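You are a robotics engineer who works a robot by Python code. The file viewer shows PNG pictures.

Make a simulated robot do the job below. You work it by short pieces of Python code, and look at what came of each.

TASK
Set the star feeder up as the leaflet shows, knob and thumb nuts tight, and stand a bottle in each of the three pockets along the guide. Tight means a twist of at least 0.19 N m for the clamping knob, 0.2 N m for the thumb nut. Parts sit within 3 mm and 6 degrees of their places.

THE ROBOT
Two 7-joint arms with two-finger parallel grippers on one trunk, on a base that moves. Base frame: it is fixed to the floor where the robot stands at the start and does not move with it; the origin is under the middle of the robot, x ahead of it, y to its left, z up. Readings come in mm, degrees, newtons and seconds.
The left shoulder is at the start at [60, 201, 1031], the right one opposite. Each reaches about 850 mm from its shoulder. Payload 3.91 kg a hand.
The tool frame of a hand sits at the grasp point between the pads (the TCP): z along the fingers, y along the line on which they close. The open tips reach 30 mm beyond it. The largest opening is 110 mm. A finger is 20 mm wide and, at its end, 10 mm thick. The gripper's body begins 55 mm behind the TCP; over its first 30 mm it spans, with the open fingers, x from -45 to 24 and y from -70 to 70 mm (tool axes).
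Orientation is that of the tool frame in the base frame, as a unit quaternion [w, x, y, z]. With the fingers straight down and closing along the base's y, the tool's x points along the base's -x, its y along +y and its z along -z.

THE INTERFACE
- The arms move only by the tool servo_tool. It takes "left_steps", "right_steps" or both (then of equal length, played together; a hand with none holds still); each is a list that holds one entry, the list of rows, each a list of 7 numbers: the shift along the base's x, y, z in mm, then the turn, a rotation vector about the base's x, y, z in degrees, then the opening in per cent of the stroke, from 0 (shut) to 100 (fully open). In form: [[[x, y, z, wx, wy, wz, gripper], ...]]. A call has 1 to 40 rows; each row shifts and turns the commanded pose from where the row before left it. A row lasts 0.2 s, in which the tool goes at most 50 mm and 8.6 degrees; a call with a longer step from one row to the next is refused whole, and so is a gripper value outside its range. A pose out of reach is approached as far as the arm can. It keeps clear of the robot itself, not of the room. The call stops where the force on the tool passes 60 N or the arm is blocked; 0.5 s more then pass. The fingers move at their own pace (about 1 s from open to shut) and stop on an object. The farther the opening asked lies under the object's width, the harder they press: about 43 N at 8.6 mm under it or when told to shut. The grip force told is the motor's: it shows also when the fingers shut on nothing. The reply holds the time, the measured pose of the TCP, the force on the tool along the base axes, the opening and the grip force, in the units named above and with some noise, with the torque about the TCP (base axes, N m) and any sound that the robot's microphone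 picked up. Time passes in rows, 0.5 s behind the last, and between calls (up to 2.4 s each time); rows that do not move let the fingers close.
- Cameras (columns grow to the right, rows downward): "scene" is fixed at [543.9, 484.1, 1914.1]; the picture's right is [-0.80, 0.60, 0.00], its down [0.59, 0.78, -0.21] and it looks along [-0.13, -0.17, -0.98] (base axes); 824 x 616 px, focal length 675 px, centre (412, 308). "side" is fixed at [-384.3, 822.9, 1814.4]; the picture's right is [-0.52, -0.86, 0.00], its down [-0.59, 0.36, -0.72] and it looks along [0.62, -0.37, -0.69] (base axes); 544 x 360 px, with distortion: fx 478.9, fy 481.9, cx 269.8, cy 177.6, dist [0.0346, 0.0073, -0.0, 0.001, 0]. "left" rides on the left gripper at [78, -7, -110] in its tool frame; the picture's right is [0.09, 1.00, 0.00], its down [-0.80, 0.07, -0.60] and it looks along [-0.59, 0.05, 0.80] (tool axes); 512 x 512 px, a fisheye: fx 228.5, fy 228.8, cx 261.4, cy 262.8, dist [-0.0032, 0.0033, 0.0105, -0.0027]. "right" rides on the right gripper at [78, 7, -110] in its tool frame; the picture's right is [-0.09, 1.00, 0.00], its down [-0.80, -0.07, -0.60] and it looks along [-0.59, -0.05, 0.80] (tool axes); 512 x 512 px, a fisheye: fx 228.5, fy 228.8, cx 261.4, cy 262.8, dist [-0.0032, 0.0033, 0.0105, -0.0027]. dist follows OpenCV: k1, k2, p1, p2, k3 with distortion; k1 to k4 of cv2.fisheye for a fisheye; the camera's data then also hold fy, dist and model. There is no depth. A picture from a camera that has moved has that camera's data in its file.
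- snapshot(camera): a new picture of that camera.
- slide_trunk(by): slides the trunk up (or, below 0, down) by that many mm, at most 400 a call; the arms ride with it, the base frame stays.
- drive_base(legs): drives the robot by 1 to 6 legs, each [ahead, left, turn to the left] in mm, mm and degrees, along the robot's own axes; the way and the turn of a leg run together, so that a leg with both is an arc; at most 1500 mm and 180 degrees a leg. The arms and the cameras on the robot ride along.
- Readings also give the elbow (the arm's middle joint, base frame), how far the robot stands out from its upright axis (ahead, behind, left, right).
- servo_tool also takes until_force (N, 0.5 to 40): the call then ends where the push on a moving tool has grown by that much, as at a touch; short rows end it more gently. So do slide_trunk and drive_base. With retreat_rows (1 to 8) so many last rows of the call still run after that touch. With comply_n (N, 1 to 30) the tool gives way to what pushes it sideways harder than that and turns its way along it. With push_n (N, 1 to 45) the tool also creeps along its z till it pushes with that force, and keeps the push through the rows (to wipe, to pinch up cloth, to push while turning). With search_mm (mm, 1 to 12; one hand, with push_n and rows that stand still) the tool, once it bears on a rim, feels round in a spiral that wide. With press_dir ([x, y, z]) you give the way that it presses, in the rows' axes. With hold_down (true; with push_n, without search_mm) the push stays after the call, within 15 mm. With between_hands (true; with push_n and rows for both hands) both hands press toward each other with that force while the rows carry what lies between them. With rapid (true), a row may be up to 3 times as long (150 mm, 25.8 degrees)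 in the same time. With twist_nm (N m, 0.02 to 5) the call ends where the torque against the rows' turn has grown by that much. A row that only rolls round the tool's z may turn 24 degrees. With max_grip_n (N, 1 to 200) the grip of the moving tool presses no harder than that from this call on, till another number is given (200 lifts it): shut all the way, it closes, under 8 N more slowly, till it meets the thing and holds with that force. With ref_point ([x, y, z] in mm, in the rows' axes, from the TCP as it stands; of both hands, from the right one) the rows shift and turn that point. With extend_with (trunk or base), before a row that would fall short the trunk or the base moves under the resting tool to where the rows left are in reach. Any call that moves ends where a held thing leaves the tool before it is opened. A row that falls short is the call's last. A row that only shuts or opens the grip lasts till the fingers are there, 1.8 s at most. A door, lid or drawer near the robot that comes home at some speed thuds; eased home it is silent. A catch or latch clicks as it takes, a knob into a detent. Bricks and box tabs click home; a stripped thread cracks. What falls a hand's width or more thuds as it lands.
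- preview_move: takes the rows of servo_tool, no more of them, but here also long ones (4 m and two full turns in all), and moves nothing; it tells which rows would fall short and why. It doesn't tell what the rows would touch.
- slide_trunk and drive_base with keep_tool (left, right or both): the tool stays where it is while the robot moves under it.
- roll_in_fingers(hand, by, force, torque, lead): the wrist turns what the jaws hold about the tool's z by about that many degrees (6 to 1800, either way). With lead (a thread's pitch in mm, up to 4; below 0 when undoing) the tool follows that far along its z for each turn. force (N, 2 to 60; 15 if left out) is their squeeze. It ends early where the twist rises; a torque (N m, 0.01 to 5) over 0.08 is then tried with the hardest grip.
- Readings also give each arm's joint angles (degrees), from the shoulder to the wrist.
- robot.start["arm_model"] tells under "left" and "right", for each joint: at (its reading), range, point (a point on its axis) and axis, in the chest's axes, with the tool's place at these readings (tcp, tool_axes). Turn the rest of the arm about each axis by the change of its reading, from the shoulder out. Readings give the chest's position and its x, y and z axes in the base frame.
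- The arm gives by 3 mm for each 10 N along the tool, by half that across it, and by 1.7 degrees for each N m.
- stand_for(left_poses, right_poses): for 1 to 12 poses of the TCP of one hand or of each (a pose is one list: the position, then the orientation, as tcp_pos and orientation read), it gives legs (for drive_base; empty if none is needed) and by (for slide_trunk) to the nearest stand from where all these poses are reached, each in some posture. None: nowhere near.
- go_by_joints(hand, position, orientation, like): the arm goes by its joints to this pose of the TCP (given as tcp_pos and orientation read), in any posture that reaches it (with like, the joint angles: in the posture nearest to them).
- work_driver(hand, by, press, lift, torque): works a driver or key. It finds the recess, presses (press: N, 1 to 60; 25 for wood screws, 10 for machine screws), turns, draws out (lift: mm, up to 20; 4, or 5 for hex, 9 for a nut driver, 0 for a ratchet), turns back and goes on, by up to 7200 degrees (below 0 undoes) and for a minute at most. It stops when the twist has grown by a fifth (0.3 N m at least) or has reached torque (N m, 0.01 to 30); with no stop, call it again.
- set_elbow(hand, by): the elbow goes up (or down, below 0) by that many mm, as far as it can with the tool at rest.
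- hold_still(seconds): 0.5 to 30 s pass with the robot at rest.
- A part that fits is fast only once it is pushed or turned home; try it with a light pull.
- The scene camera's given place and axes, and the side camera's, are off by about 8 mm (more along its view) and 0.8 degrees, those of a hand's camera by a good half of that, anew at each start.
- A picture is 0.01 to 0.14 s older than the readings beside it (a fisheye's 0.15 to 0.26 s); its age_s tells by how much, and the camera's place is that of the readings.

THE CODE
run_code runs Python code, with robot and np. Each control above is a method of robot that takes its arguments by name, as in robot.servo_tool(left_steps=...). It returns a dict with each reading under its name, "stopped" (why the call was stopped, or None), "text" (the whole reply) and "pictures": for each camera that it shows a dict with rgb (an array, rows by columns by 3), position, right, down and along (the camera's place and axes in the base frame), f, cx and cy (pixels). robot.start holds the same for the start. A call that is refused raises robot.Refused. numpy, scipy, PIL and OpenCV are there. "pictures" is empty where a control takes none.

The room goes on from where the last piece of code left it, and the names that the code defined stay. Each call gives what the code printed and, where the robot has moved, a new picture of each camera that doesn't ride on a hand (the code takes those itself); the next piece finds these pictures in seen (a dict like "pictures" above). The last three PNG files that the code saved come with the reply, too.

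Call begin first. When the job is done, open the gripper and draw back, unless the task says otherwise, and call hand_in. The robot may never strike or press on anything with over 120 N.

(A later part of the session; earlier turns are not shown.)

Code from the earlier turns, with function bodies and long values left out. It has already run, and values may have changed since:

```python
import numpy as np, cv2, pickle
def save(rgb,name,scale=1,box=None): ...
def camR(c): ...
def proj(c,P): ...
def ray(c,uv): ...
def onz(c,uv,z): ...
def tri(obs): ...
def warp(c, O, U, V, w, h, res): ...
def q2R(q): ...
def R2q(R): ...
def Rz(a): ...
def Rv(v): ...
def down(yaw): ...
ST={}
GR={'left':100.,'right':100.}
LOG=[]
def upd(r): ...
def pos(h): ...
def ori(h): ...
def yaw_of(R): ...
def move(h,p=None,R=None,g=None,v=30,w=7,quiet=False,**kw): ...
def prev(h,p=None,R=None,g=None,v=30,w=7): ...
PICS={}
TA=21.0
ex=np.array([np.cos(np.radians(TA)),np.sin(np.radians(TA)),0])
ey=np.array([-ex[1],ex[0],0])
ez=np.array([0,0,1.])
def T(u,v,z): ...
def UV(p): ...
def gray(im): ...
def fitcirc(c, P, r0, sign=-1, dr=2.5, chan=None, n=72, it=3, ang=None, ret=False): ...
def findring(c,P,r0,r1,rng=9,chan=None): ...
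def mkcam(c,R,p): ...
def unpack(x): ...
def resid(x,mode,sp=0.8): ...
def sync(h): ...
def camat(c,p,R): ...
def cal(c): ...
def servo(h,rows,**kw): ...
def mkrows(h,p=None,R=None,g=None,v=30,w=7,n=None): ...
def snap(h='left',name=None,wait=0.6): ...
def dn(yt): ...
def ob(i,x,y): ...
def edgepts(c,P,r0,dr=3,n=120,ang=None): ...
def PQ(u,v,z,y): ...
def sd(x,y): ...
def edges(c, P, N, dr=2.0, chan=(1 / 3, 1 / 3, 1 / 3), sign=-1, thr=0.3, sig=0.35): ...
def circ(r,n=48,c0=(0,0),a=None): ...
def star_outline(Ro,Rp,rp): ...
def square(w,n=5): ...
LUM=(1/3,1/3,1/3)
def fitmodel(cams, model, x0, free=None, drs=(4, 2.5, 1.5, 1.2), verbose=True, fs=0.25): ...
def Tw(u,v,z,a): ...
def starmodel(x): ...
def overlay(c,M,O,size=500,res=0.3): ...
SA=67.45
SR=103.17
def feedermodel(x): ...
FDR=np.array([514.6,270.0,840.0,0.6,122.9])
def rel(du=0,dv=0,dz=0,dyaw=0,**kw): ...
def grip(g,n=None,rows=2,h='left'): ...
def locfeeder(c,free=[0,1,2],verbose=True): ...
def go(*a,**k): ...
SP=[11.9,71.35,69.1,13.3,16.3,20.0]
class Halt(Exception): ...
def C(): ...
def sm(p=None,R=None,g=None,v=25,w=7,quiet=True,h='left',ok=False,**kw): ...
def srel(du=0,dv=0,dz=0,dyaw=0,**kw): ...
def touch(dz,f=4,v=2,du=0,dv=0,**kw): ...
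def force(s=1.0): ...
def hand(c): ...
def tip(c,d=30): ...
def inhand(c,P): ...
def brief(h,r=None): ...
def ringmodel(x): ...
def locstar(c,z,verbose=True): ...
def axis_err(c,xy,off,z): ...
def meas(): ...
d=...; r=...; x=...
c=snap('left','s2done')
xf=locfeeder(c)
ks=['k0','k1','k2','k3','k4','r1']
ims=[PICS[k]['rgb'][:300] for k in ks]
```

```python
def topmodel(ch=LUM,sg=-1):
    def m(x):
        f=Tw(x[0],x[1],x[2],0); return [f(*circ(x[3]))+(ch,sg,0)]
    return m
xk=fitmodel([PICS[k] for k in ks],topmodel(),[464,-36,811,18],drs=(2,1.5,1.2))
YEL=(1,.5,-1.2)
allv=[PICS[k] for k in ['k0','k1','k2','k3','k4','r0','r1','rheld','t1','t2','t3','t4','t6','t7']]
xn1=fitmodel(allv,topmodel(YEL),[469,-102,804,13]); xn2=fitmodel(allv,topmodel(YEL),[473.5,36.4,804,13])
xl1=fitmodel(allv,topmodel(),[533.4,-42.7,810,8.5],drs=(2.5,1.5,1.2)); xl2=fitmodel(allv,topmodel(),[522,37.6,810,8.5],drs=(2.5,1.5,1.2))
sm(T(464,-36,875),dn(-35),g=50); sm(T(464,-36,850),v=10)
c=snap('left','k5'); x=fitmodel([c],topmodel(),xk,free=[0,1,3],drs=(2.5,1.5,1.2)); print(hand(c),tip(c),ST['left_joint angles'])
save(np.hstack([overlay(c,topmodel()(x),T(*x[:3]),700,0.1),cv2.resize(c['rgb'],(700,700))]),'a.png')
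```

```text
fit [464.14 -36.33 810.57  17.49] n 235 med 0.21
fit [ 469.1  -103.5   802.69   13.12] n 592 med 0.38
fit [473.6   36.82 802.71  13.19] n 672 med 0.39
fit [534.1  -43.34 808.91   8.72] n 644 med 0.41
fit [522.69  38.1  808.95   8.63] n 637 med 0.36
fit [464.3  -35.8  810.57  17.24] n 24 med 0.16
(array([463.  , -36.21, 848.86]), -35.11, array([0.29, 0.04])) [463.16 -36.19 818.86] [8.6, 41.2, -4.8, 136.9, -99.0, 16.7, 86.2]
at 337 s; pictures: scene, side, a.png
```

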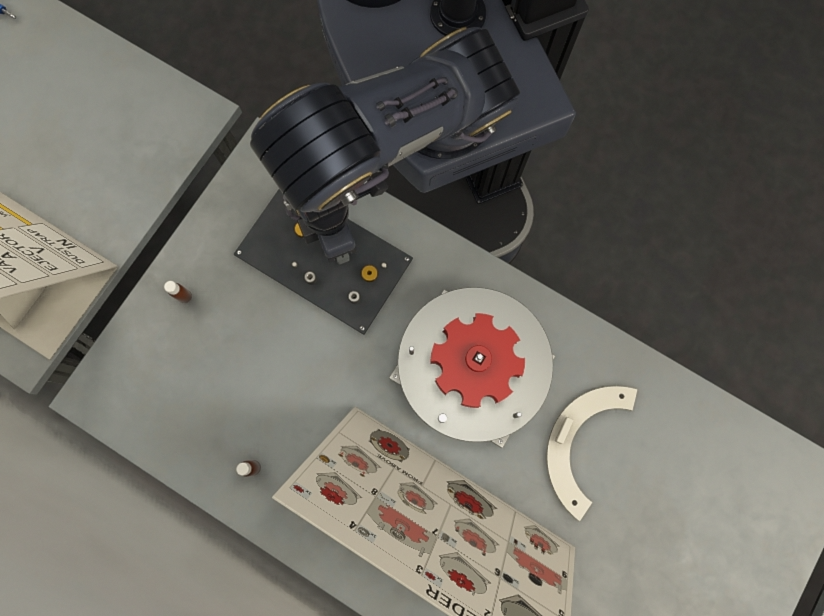

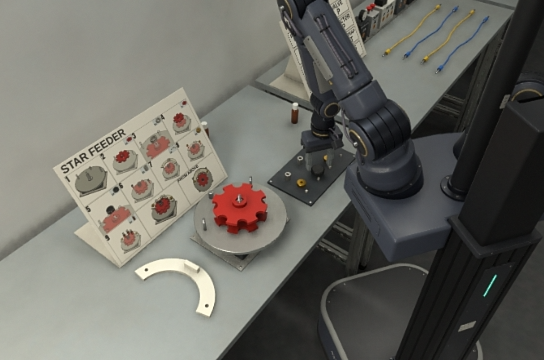

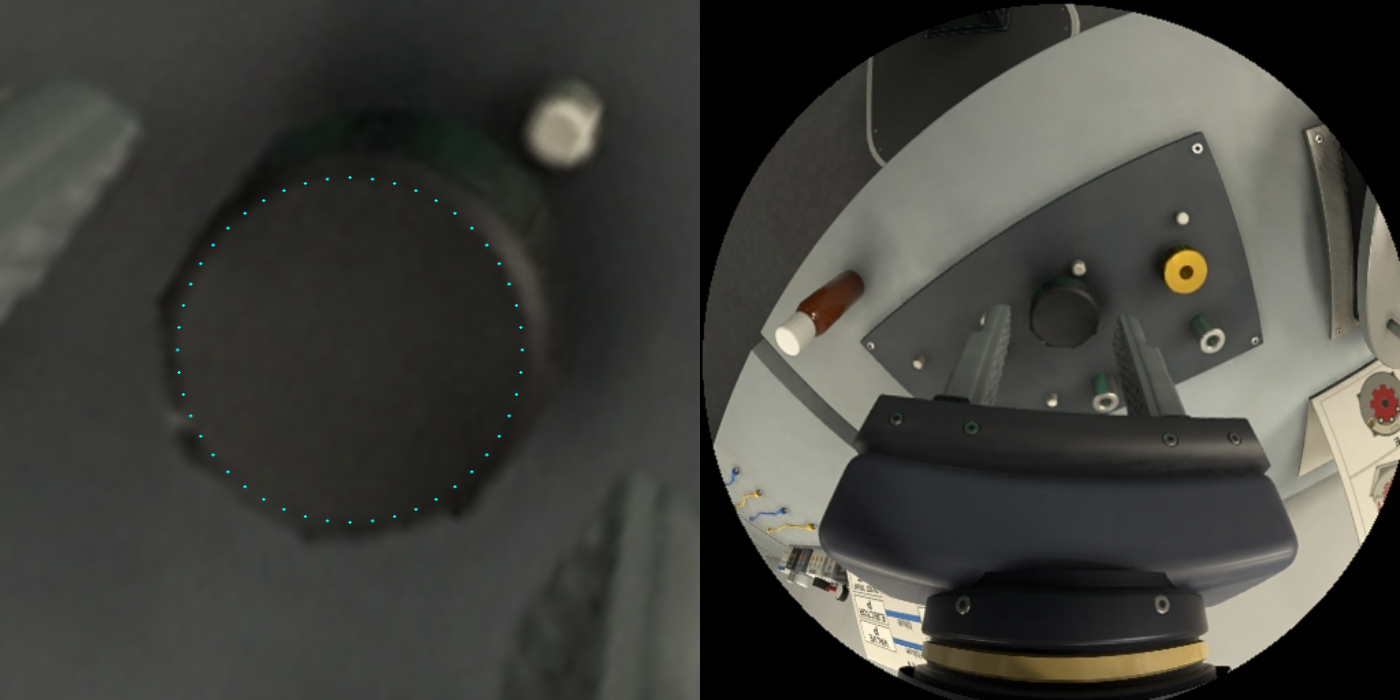

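```python
d=x[:3]-tip(c); srel(d[0],d[1],0); touch(-15,f=3,v=3)
c=snap('left','k6'); x=fitmodel([c],topmodel(),xk,free=[0,1,3],drs=(2.5,1.5,1.2)); print(hand(c),tip(c))
xn=fitmodel([c],topmodel(YEL),xn2,free=[0,1],drs=(2.5,1.5,1.2)); print('by nut',xk[:2]+xn[:2]-xn2[:2])
tgt=(x[:2]+xk[:2]+xn[:2]-xn2[:2])/2; d=tgt-tip(c)[:2]
srel(d[0],d[1],0); touch(792.5-tip(c)[2],f=3,v=2)
grip(0,rows=4); c0=snap('left','k7'); print(hand(c0))
srel(0,0,25,v=6); force()
c=snap('left','kheld'); print(hand(c))
def toolview(c,z,size=600,res=0.1,grid=True,off=(0,0)):
    O=c['hp']+c['hR']@[off[0],off[1],z]; im=warp(c,O,c['hR'][:,1],-c['hR'][:,0],size,size,res).copy()
    if grid:
        m=size//2
        cv2.drawMarker(im,(m,m),(255,0,0),cv2.MARKER_CROSS,20,1)
    return im
def gam(im,g=0.6): return (255*(im/255.)**g).astype(np.uint8)
zt=hand(c0)[0][2]-810.6; print(zt)
ims=[gam(toolview(cc,zt)) for cc in (c0,c)]
for im in ims: cv2.circle(im,(300,300),175,(0,255,255),1)
save(np.hstack(ims),'a.png')
```

```text
l t=338.8 uvz=[463.3  -35.92 834.4 ] cmd=[465.14 -35.61 835.  ] yawT=-35.1 tilt=[0.31, 0.09] F=[ 0.57  0.1  -0.2 ] T=[-0.   -0.01  0.02] gap=54.9 gf=0.0
fit [463.7  -35.96 810.57  17.44] n 27 med 0.12
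(array([462.66, -35.84, 834.26]), -35.1, array([0.3 , 0.06])) [462.82 -35.81 804.26]
fit [473.65  37.42 802.71  13.19] n 48 med 0.07
by nut [464.19 -35.72]
l t=341.4 uvz=[463.67 -36.06 822.7 ] cmd=[466.27 -35.65 823.24] yawT=-35.1 tilt=[0.31, 0.09] F=[-0.45 -0.04  0.5 ] T=[ 0.    0.04 -0.03] gap=54.9 gf=0.2
l t=342.8 uvz=[465.5  -34.94 822.3 ] cmd=[466.27 -35.65 823.24] yawT=-35.1 tilt=[0.11, 0.2] F=[-0.6   0.12 -0.4 ] T=[0.04 0.   0.01] gap=38.8 gf=42.4
(array([464.8 , -35.3 , 821.41]), -35.15, array([0.15, 0.22]))
  mean F [ 0.08  0.21 -0.3 ] T [ 0.02 -0.02 -0.01] z 847.2 gap 38.8
(array([464.17, -36.72, 846.68]), -35.14, array([0.17, 0.21]))
10.814022367389157
at 347 s; pictures: scene, side, a.png
```

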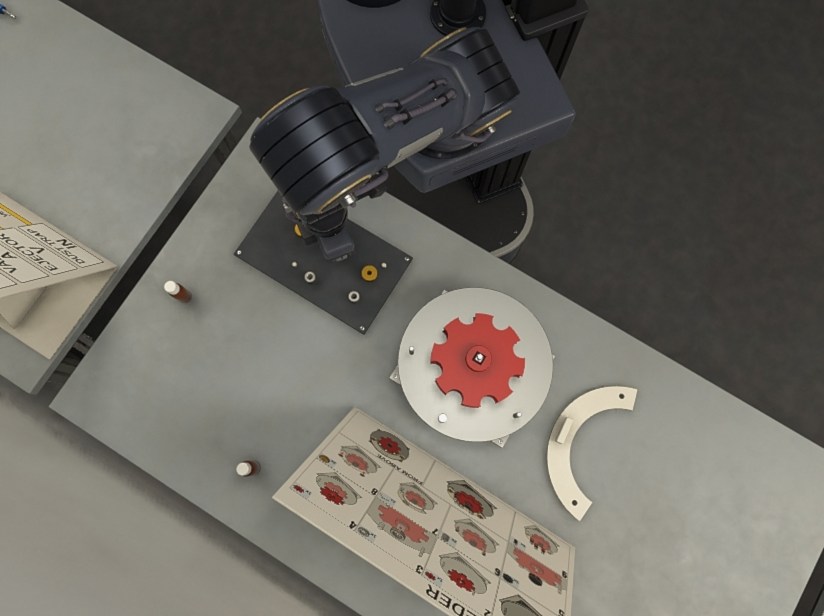

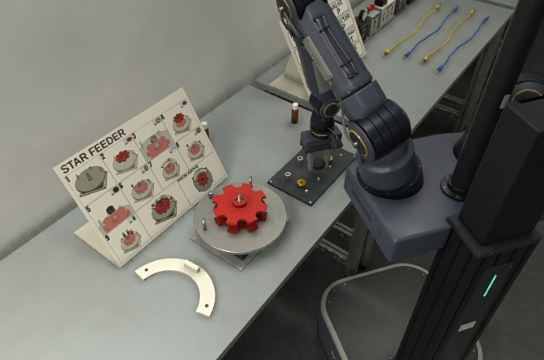

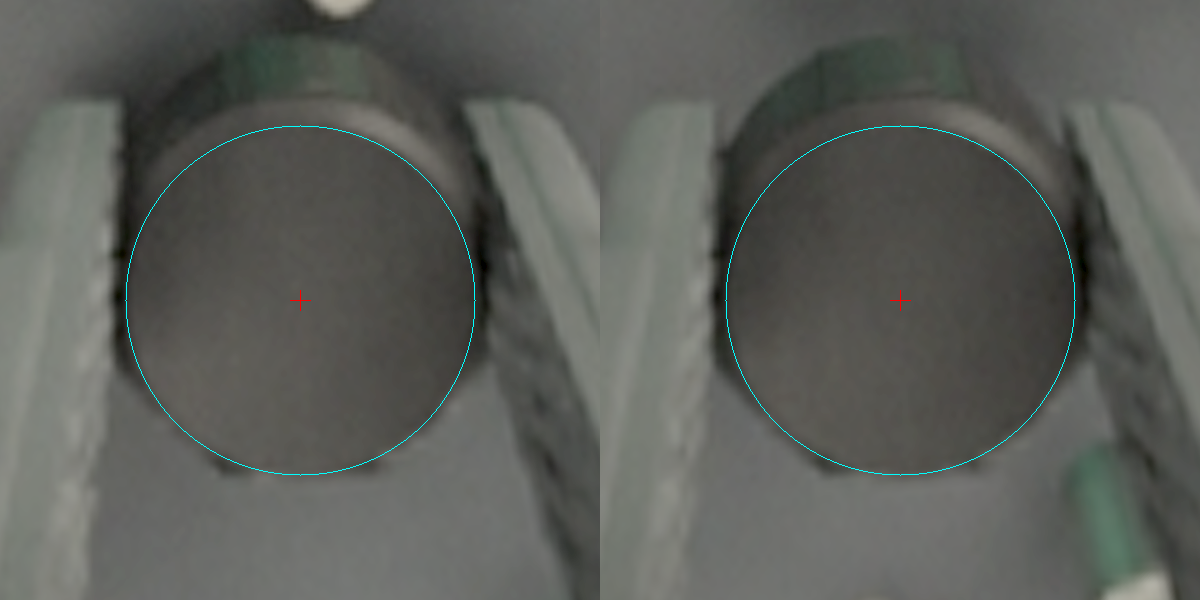

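```python
sm(T(480,-20,890),v=14); sm(T(520,100,958),dn(0),v=18,w=5); sm(T(514.6,270,958),dn(120),v=18,w=7)
KOFF=[0.4,0.2,33]
def align_spindle(off,n=3,tol=0.35):
    for i in range(n):
        c=snap('left'); xf=locfeeder(c,verbose=False); xs=locstar(c,886,verbose=False)
        d=axis_err(c,xf[:2]*0.7+xs[:2]*0.3,off,0); print('xf',xf[:3],'xs',xs[:4],hand(c),'err',d)
        if np.linalg.norm(d)<tol or i==n-1: break
        srel(d[0],d[1],0)
    return c,xf
c,xf=align_spindle(KOFF,2); print(ST['left_joint angles'])
touch(950-C()[2],f=3)
c,xf=align_spindle(KOFF,4)
save(c['rgb'],'a.png',2)
r=touch(-14,f=3,v=0.7); force()
c=snap('left'); print(hand(c)); save(c['rgb'],'b.png',2)
```

```text
xf [513.34 269.03 840.18] xs [514.5  268.47 886.51   0.3 ] (array([512.34, 270.35, 956.44]), 120.08, array([-0.33,  0.1 ])) err [ 1.5 -1.1]
xf [513.75 268.84 840.47] xs [514.83 268.38 886.7    0.33] (array([513.99, 268.76, 956.51]), 120.11, array([-0.32,  0.06])) err [0.24 0.35]
[51.6, 9.4, -20.9, 119.6, -5.7, 32.7, 87.5]
l t=358.9 uvz=[513.89 269.43 950.2 ] cmd=[516.1 268.9 950. ] yawT=120.1 tilt=[-0.41, 0.05] F=[-0.68 -0.38 -0.7 ] T=[-0.03  0.01  0.  ] gap=38.8 gf=42.5
xf [513.37 269.43 840.59] xs [514.57 268.81 886.9    0.3 ] (array([513.9 , 268.95, 949.41]), 120.09, array([-0.36,  0.12])) err [0.01 0.66]
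xf [514.28 269.24 840.61] xs [515.4  268.66 887.04   0.33] (array([514.59, 269.62, 949.02]), 120.1, array([-0.35,  0.14])) err [ 0.2  -0.19]
l t=362.0 uvz=[515.09 270.05 946.8 ] cmd=[515.09 270.05 946.8 ] yawT=120.1 tilt=[-0.42, 0.21] F=[-0.45  0.5  -0.4 ] T=[ 0.05  0.02 -0.03] gap=38.8 gf=42.7 | stopped in row 5 (left hand): the force on the tool changed by as much as was asked; the commanded pose now lies on the row's line, as far along as the tool got
  mean F [ 1.27 -0.27  0.45] T [-0.09 -0.06  0.01] z 946.9 gap 38.8
(array([513.75, 269.87, 946.19]), 120.11, array([-0.26,  0.15]))
at 364 s; pictures: scene, side, a.png, b.png
```

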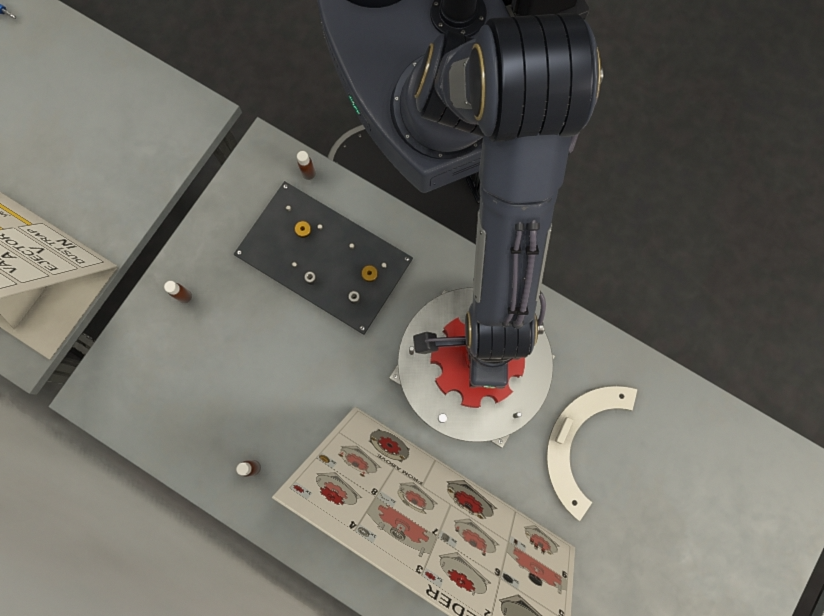

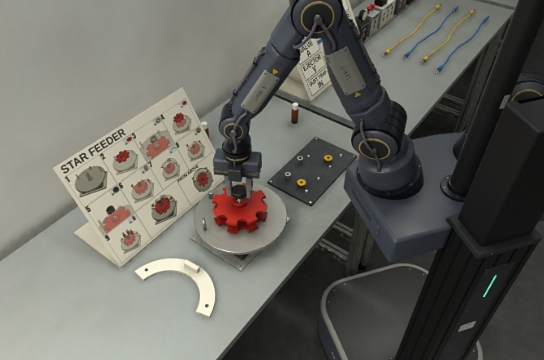

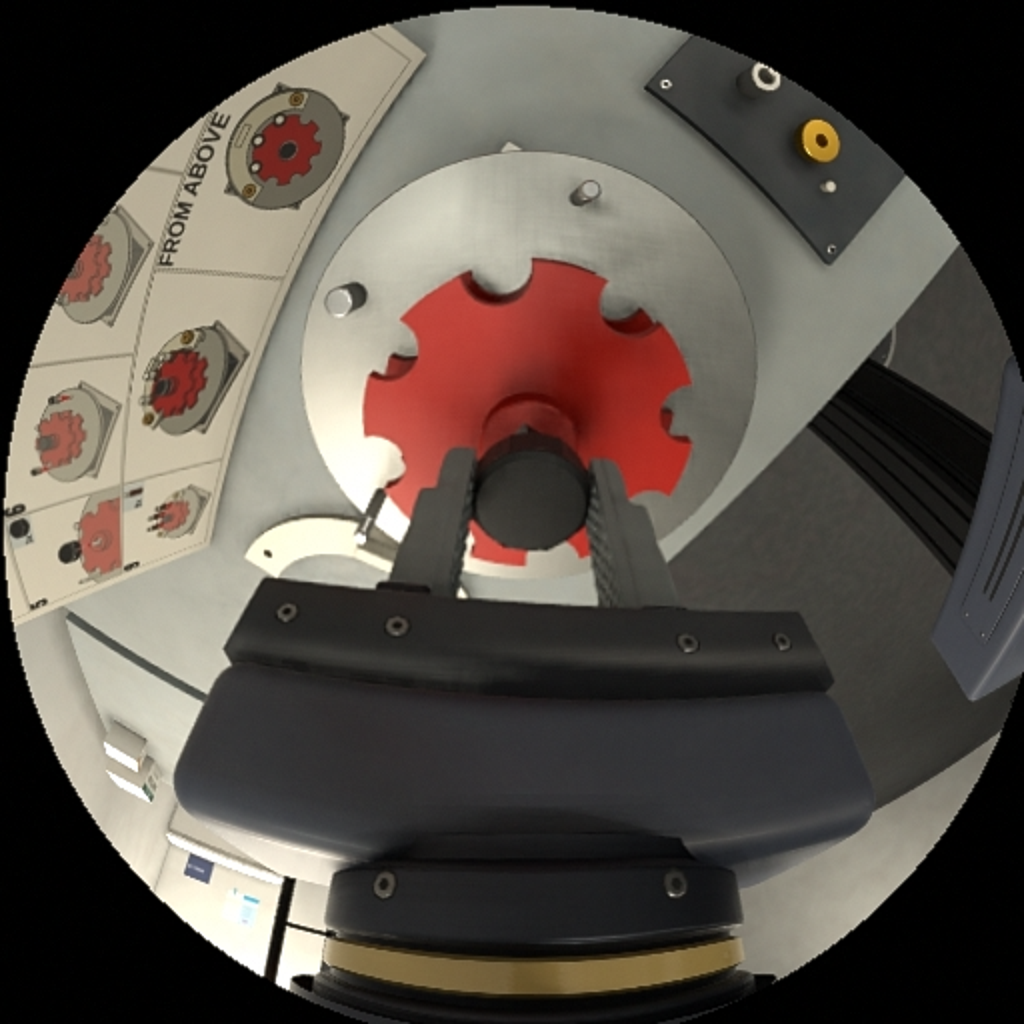

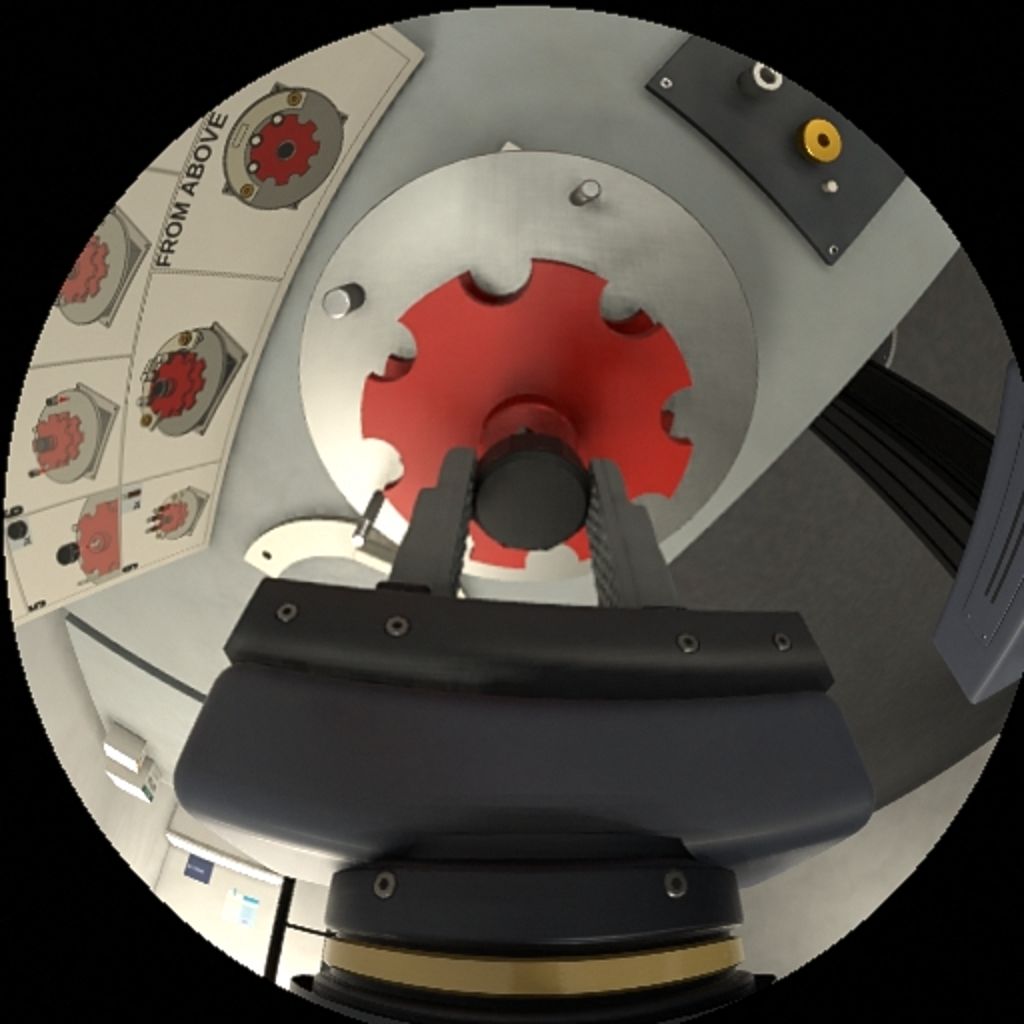

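```python
r=servo('left',[[0,0,0,0,0,0,0]]*3,push_n=8,search_mm=2); brief('left',r); print(r['text'].split('chest axes')[1]); force()
c=snap('left'); xf=locfeeder(c); xs=locstar(c,886); print(hand(c), axis_err(c,xf,KOFF,0))
```

```text
l t=381.5 uvz=[514.51 269.09 937.  ] cmd=[514.51 269.09 937.  ] yawT=120.0 tilt=[-0.34, 0.14] F=[-3.13 -3.41  7.3 ] T=[ 0.04 -0.07  0.03] gap=38.8 gf=42.9 | the left tool went since the first touch: [0.1, 0.0, -0.1]
: [[0.9716, -0.2367, -0.0001], [0.2367, 0.9716, 0.0006], [0.0, -0.0006, 1.0]]
  mean F [-3.24 -3.25  6.94] T [-0.07  0.06  0.  ] z 936.9 gap 38.8
fit [514.02 269.87 840.37   0.6  122.9 ] n 87 med 0.15
fit [514.94 269.24 886.62   0.42  11.9   71.35  69.1   13.3   16.3   20.  ] n 67 med 0.11
(array([514.79, 269.63, 937.12]), 119.84, array([-0.41,  0.2 ])) [-0.56  0.58]
at 383 s; pictures: scene, side
```

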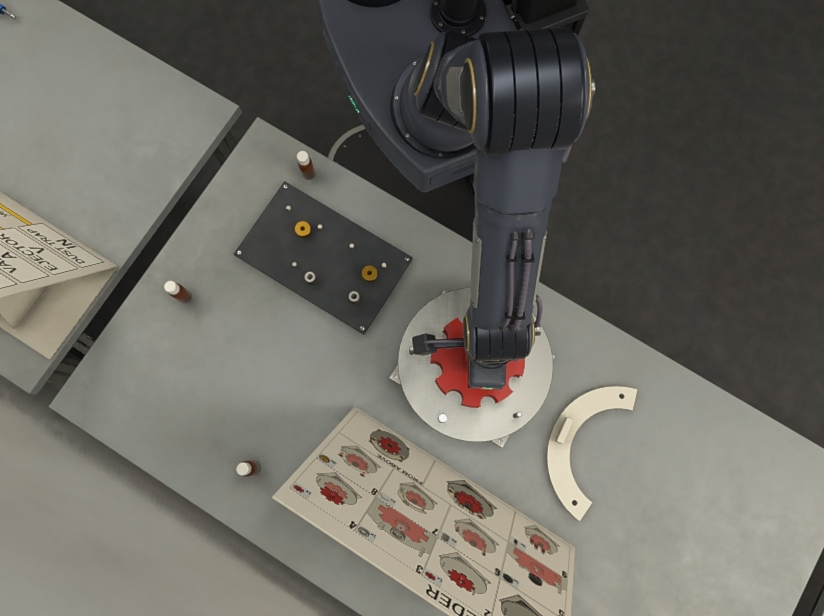

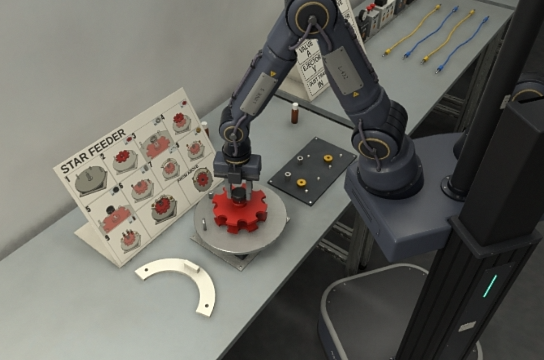

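```python
def height():
    c=snap('left'); xs=locstar(c,886,verbose=False); xf=locfeeder(c,verbose=False); h=hand(c); print('hand',h,'above star',round(h[0][2]-xs[2],2),'above disc',round(h[0][2]-xf[2],2),'star ang',round(xs[3],2)); return c
height()
srel(-0.45,-0.45,0)
for k in range(3):
    r=servo('left',[[0,0,0,0,0,-10,0]]*8,push_n=5,twist_nm=0.15); brief('left',r); print(ST['left_joint angles']); height()
    if r['stopped']: break
force()
```

```text
hand (array([514.88, 269.61, 937.08]), 119.83, array([-0.39,  0.14])) above star 50.57 above disc 96.7 star ang 0.4
l t=386.3 uvz=[515.15 268.52 936.8 ] cmd=[515.15 268.52 936.8 ] yawT=40.3 tilt=[-0.15, 0.21] F=[-3.34 -1.72  3.6 ] T=[ 0.02 -0.06  0.05] gap=38.8 gf=43.0
[63.9, 12.3, -8.1, 119.9, -9.7, 29.2, 11.3]
hand (array([514.96, 269.18, 937.02]), 40.25, array([-0.07,  0.11])) above star 50.11 above disc 96.68 star ang 0.28
l t=388.9 uvz=[515.14 269.06 936.5 ] cmd=[515.14 269.06 936.5 ] yawT=-39.6 tilt=[0.0, 0.0] F=[-4.47  1.18  7.3 ] T=[0.   0.04 0.03] gap=38.8 gf=43.1
[76.4, 12.3, 5.7, 119.9, -15.8, 29.6, -63.4]
hand (array([514.49, 269.85, 935.78]), -39.67, array([0.02, 0.07])) above star 49.96 above disc 96.26 star ang 0.28
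l t=391.5 uvz=[515.53 270.63 936.  ] cmd=[515.53 270.63 936.  ] yawT=-119.6 tilt=[0.11, 0.04] F=[-2.08  2.4   5.3 ] T=[-0.06 -0.03  0.03] gap=38.8 gf=43.3
[88.9, 13.0, 19.7, 119.8, -21.7, 30.6, -138.2]
hand (array([515.38, 270.08, 935.83]), -119.59, array([ 0.08, -0.01])) above star 49.71 above disc 96.15 star ang 0.35
  mean F [-1.94  1.65  4.51] T [-0.04 -0.02  0.  ] z 936.0 gap 38.8
at 393 s; pictures: scene, side
```

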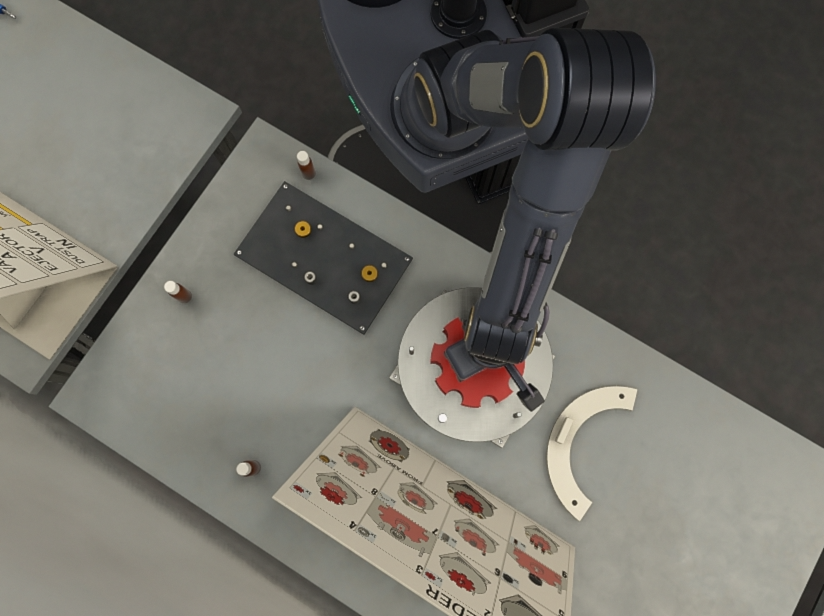

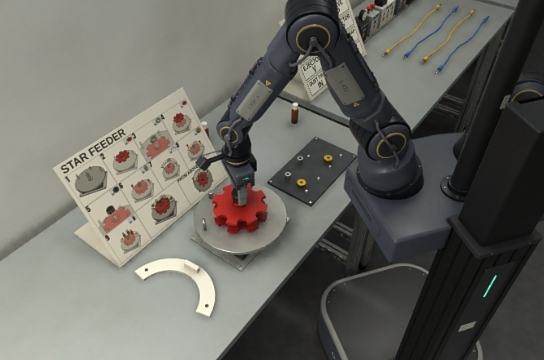

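```python
srel(-0.3,0.25,0.8); force()
def roll(by,torque,lead=1.25,force_=15):
    r=upd(robot.roll_in_fingers(hand='left',by=by,force=force_,torque=torque,lead=lead)); LOG.append(r['text']); sync('left'); GR['left']=ST['left_finger_gap']/1.1; brief('left',r); print(r['text'].split('chest axes')[1].split('\n',1)[-1]); print(ST['left_joint angles']); return r
r=roll(1080,0.28); c=height(); save(c['rgb'],'a.png',2)
```

```text
mean F [-0.87  0.07  1.3 ] T [ 0.01 -0.01  0.04] z 936.0 gap 38.8
l t=456.4 uvz=[515.89 268.78 932.6 ] cmd=[515.89 268.78 932.6 ] yawT=-160.3 tilt=[-0.57, 0.24] F=[-0.02 -1.17 -0.8 ] T=[ 0.02  0.02 -0.01] gap=60.3 gf=0.0 | fingers rolled: 940.0 | strokes: 6
fingers rolled: 940.0
strokes: 6
[94.5, 14.3, 26.8, 119.8, -27.2, 31.4, -173.5]
hand (array([515.45, 268.4 , 932.6 ]), -160.26, array([-0.59,  0.23])) above star 46.22 above disc 92.71 star ang 0.33
at 457 s; pictures: scene, side, a.png
```

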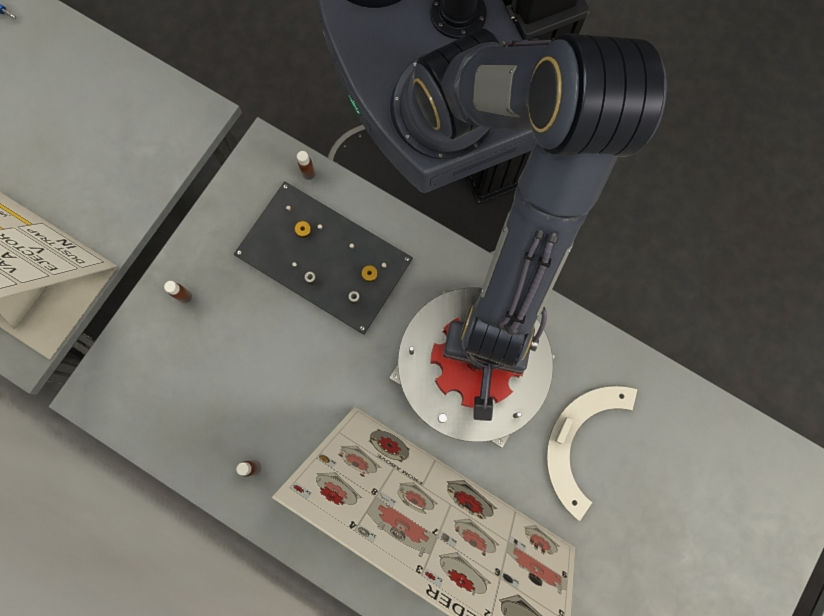

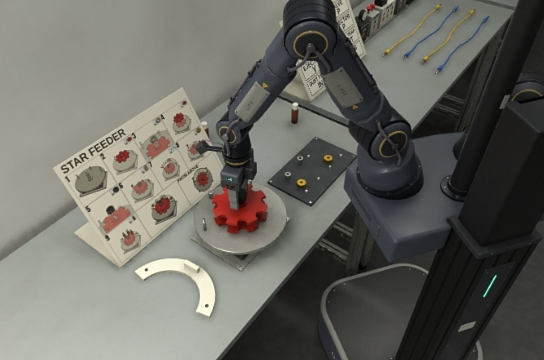

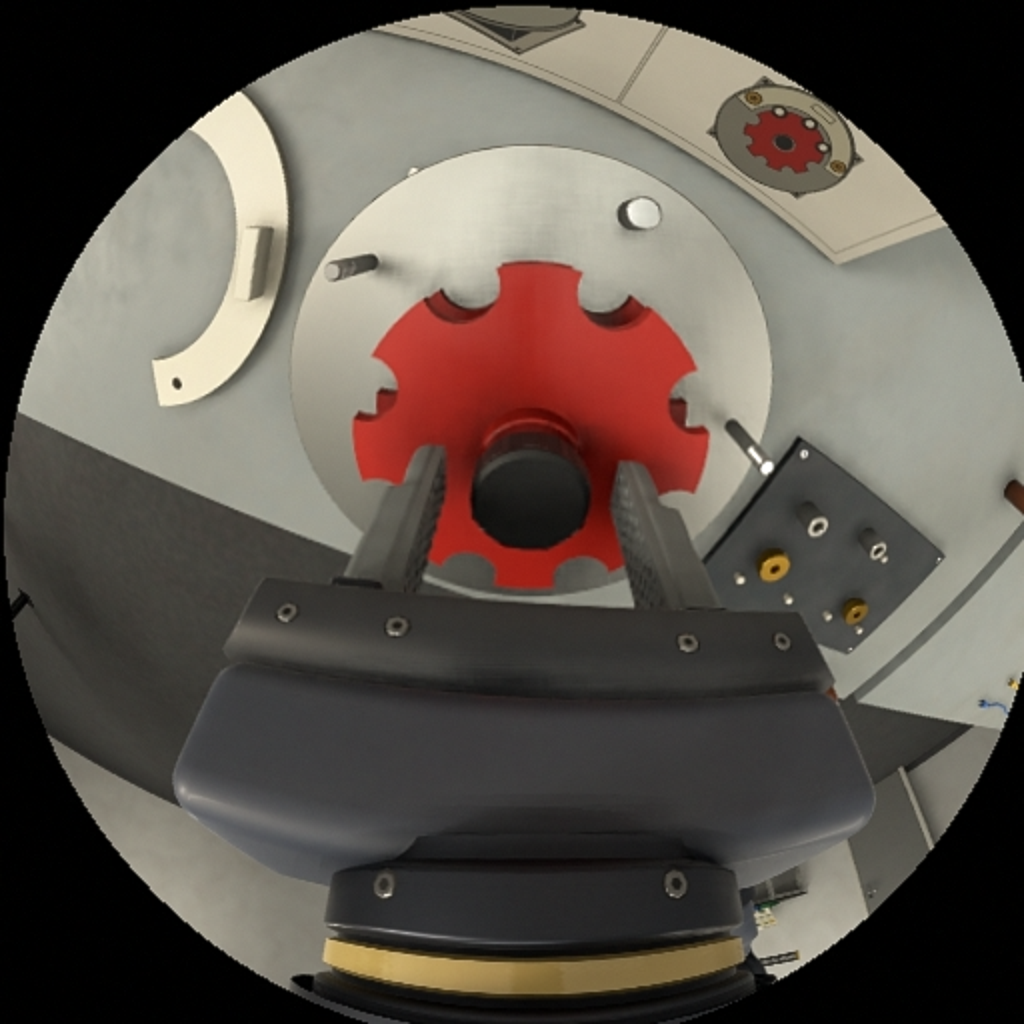

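```python
sm(C()[0]*ex+C()[1]*ey+C()[2]*ez,dn(-70),w=8); sm(None,dn(20),w=8)
c,xf=align_spindle([0,0.2,25],3)
r=roll(1080,0.28); c=height(); save(c['rgb'],'a.png',2)
```

```text
xf [514.5  269.39 839.91] xs [514.29 269.03 886.29   0.45] (array([514.96, 269.15, 932.33]), 20.2, array([-0.21, -0.15])) err [-0.36  0.01]
xf [514.53 269.39 839.92] xs [514.35 269.04 886.26   0.48] (array([514.96, 269.15, 932.38]), 20.19, array([-0.21, -0.15])) err [-0.32  0.02]
l t=501.2 uvz=[514.09 269.68 930.6 ] cmd=[514.09 269.68 930.6 ] yawT=58.1 tilt=[-0.47, -0.04] F=[0.61 0.19 0.4 ] T=[ 0.01  0.03 -0.01] gap=59.9 gf=0.2 | fingers rolled: 259.0 | strokes: 5 | stopped: the twist at the wrist rose to the torque asked for
fingers rolled: 259.0
strokes: 5
stopped: the twist at the wrist rose to the torque asked for
[50.6, 14.3, -23.4, 119.7, -1.3, 28.2, 21.4]
hand (array([514.3 , 269.95, 929.99]), 58.04, array([-0.41,  0.02])) above star 44.26 above disc 90.88 star ang 0.27
at 502 s; pictures: scene, side, a.png
```

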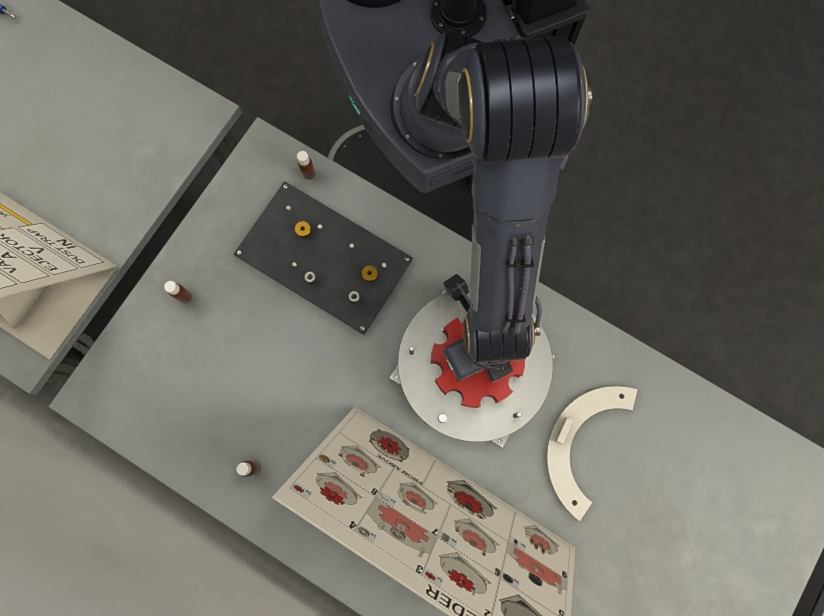

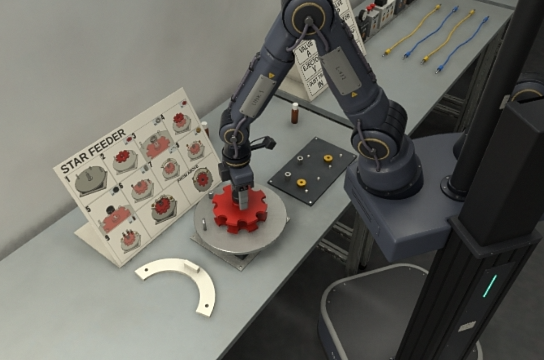

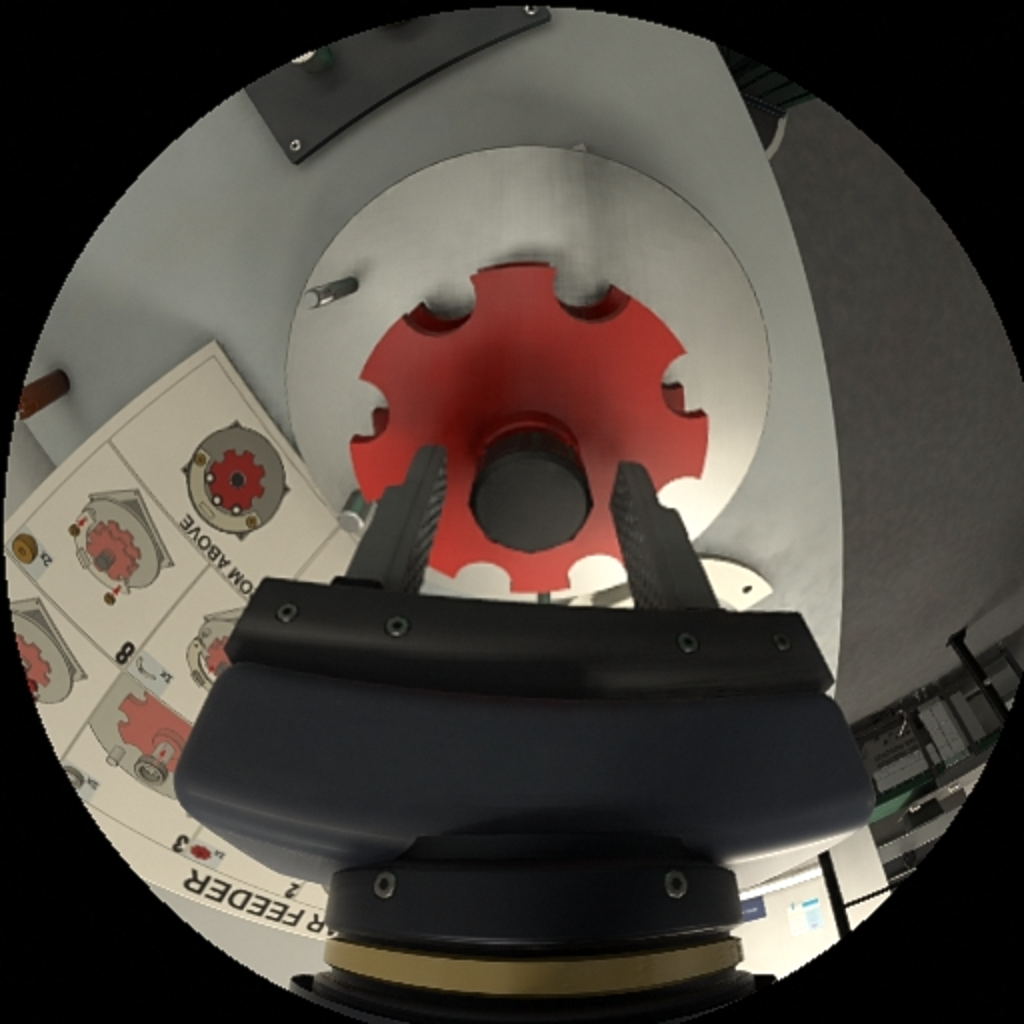

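```python
def tz(n=5):
    v=[]
    for i in range(n):
        r=upd(robot.hold_still(seconds=0.5)); v.append(r['left_ft_torque'][2])
    return float(np.mean(v))
def snug(target,step=0.6,maxn=25):
    t=tz(3); print('start',round(t,3),yaw_of(ori('left'))-TA)
    for i in range(maxn):
        if t>=target: break
        r=servo('left',[[0,0,0,0,0,-step,GR['left']]]); t=tz(3); print(i,round(t,3),round(yaw_of(ori('left'))-TA,2),UV(np.array(ST['left_contact_force'])),ST['left_finger_gap'],'heard' in r['text'])
    return t
grip(0,200,rows=4)
t=snug(0.27,step=0.5,maxn=14)
```

```text
l t=503.2 uvz=[514.35 269.79 930.8 ] cmd=[514.09 269.68 930.6 ] yawT=58.0 tilt=[-0.62, 0.04] F=[0.7  2.09 0.9 ] T=[ 0.01  0.01 -0.03] gap=38.7 gf=43.1
start -0.013 58.037228888094944
0 0.17 57.97 [1.64 2.05 2.9 ] 38.7 False
1 0.207 57.71 [ 2.15  0.03 -0.1 ] 38.7 False
2 0.253 57.07 [3.12 0.3  1.3 ] 38.7 False
3 0.3 56.5 [-0.45 -0.04 -0.1 ] 38.7 False
at 512 s; pictures: scene, side
```

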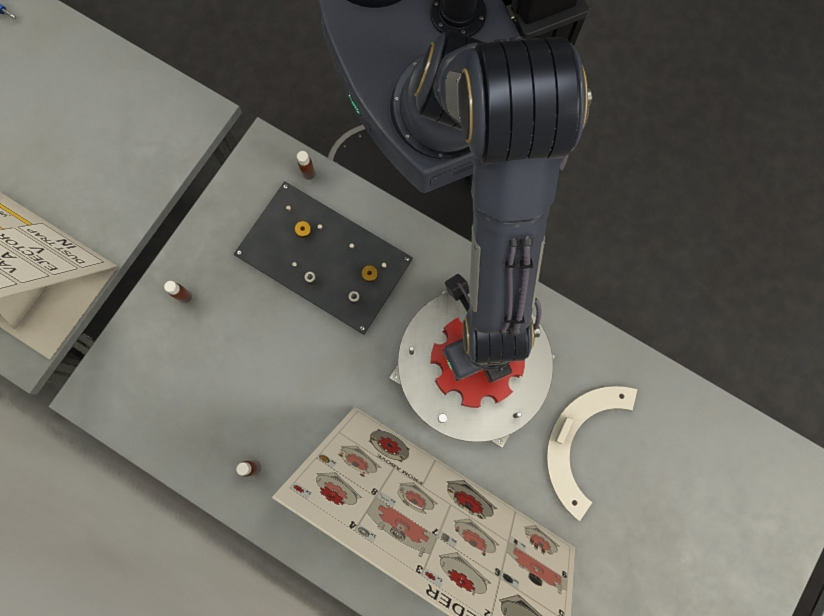

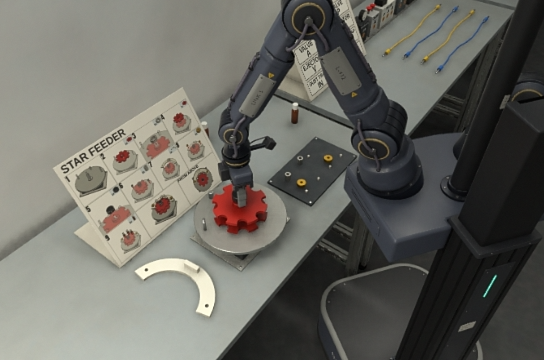

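```python
grip(55,rows=3); srel(0,0,45,v=15)
def studpos(side,xf=None):
    xf=FDR if xf is None else xf
    a=np.radians(0.6+{'R':-SA,'L':SA,'P':0}[side]); return np.array([xf[0]+SR*np.cos(a),xf[1]+SR*np.sin(a),xf[2]+(44 if side!='P' else 20)])
YS={'R':-67,'L':68}
ims=[]
for s_ in 'LR':
    P=studpos(s_)
    sm(T(P[0],P[1],972),dn(YS[s_]),g=35,w=8); sm(T(P[0],P[1],926),v=12)
    c=snap('left','stud'+s_); xf=locfeeder(c); xs=locstar(c,886); print(hand(c),ST['left_joint angles'])
    o=-dn(YS[s_])[:,0]*60
    sm(T(P[0],P[1],926)+o*0.5,v=12) 
    c2=snap('left','stud2'+s_); xf2=locfeeder(c2)
    for cc,x_ in((c,xf),(c2,xf2)):
        Q=T(*studpos(s_,x_)); im=warp(cc,Q,ey,ex,400,400,0.05).copy(); cv2.circle(im,(200,200),70,(0,255,255),1); ims.append(im)
    srel(0,0,46,v=15)
save(np.hstack(ims),'a.png'); save(np.hstack([PICS['studL']['rgb'],PICS['studR']['rgb']]),'b.png',1.6)
```

```text
l t=513.4 uvz=[513.94 269.84 930.7 ] cmd=[514.09 269.68 930.6 ] yawT=56.0 tilt=[-0.43, 0.22] F=[-0.32  0.01  0.2 ] T=[ 0.01 -0.01  0.01] gap=61.0 gf=0.2
fit [514.01 270.33 840.03   0.6  122.9 ] n 76 med 0.23
fit [514.87 270.32 886.05   0.42  11.9   71.35  69.1   13.3   16.3   20.  ] n 89 med 0.15
(array([553.21, 365.06, 926.64]), 68.04, array([ 0.08, -0.19])) [60.0, 23.9, -24.6, 100.0, 11.0, 38.7, 14.2]
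fit [513.69 270.02 839.4    0.6  122.9 ] n 64 med 0.13
fit [514.76 269.24 840.02   0.6  122.9 ] n 71 med 0.23
fit [515.74 268.73 885.88   0.35  11.9   71.35  69.1   13.3   16.3   20.  ] n 88 med 0.11
(array([555.39, 173.61, 926.18]), -67.22, array([-0.12,  0.05])) [47.6, 16.0, -5.2, 122.1, -23.4, 27.9, -65.5]
fit [514.53 268.02 839.23   0.6  122.9 ] n 68 med 0.28
at 534 s; pictures: scene, side, a.png, b.png
```

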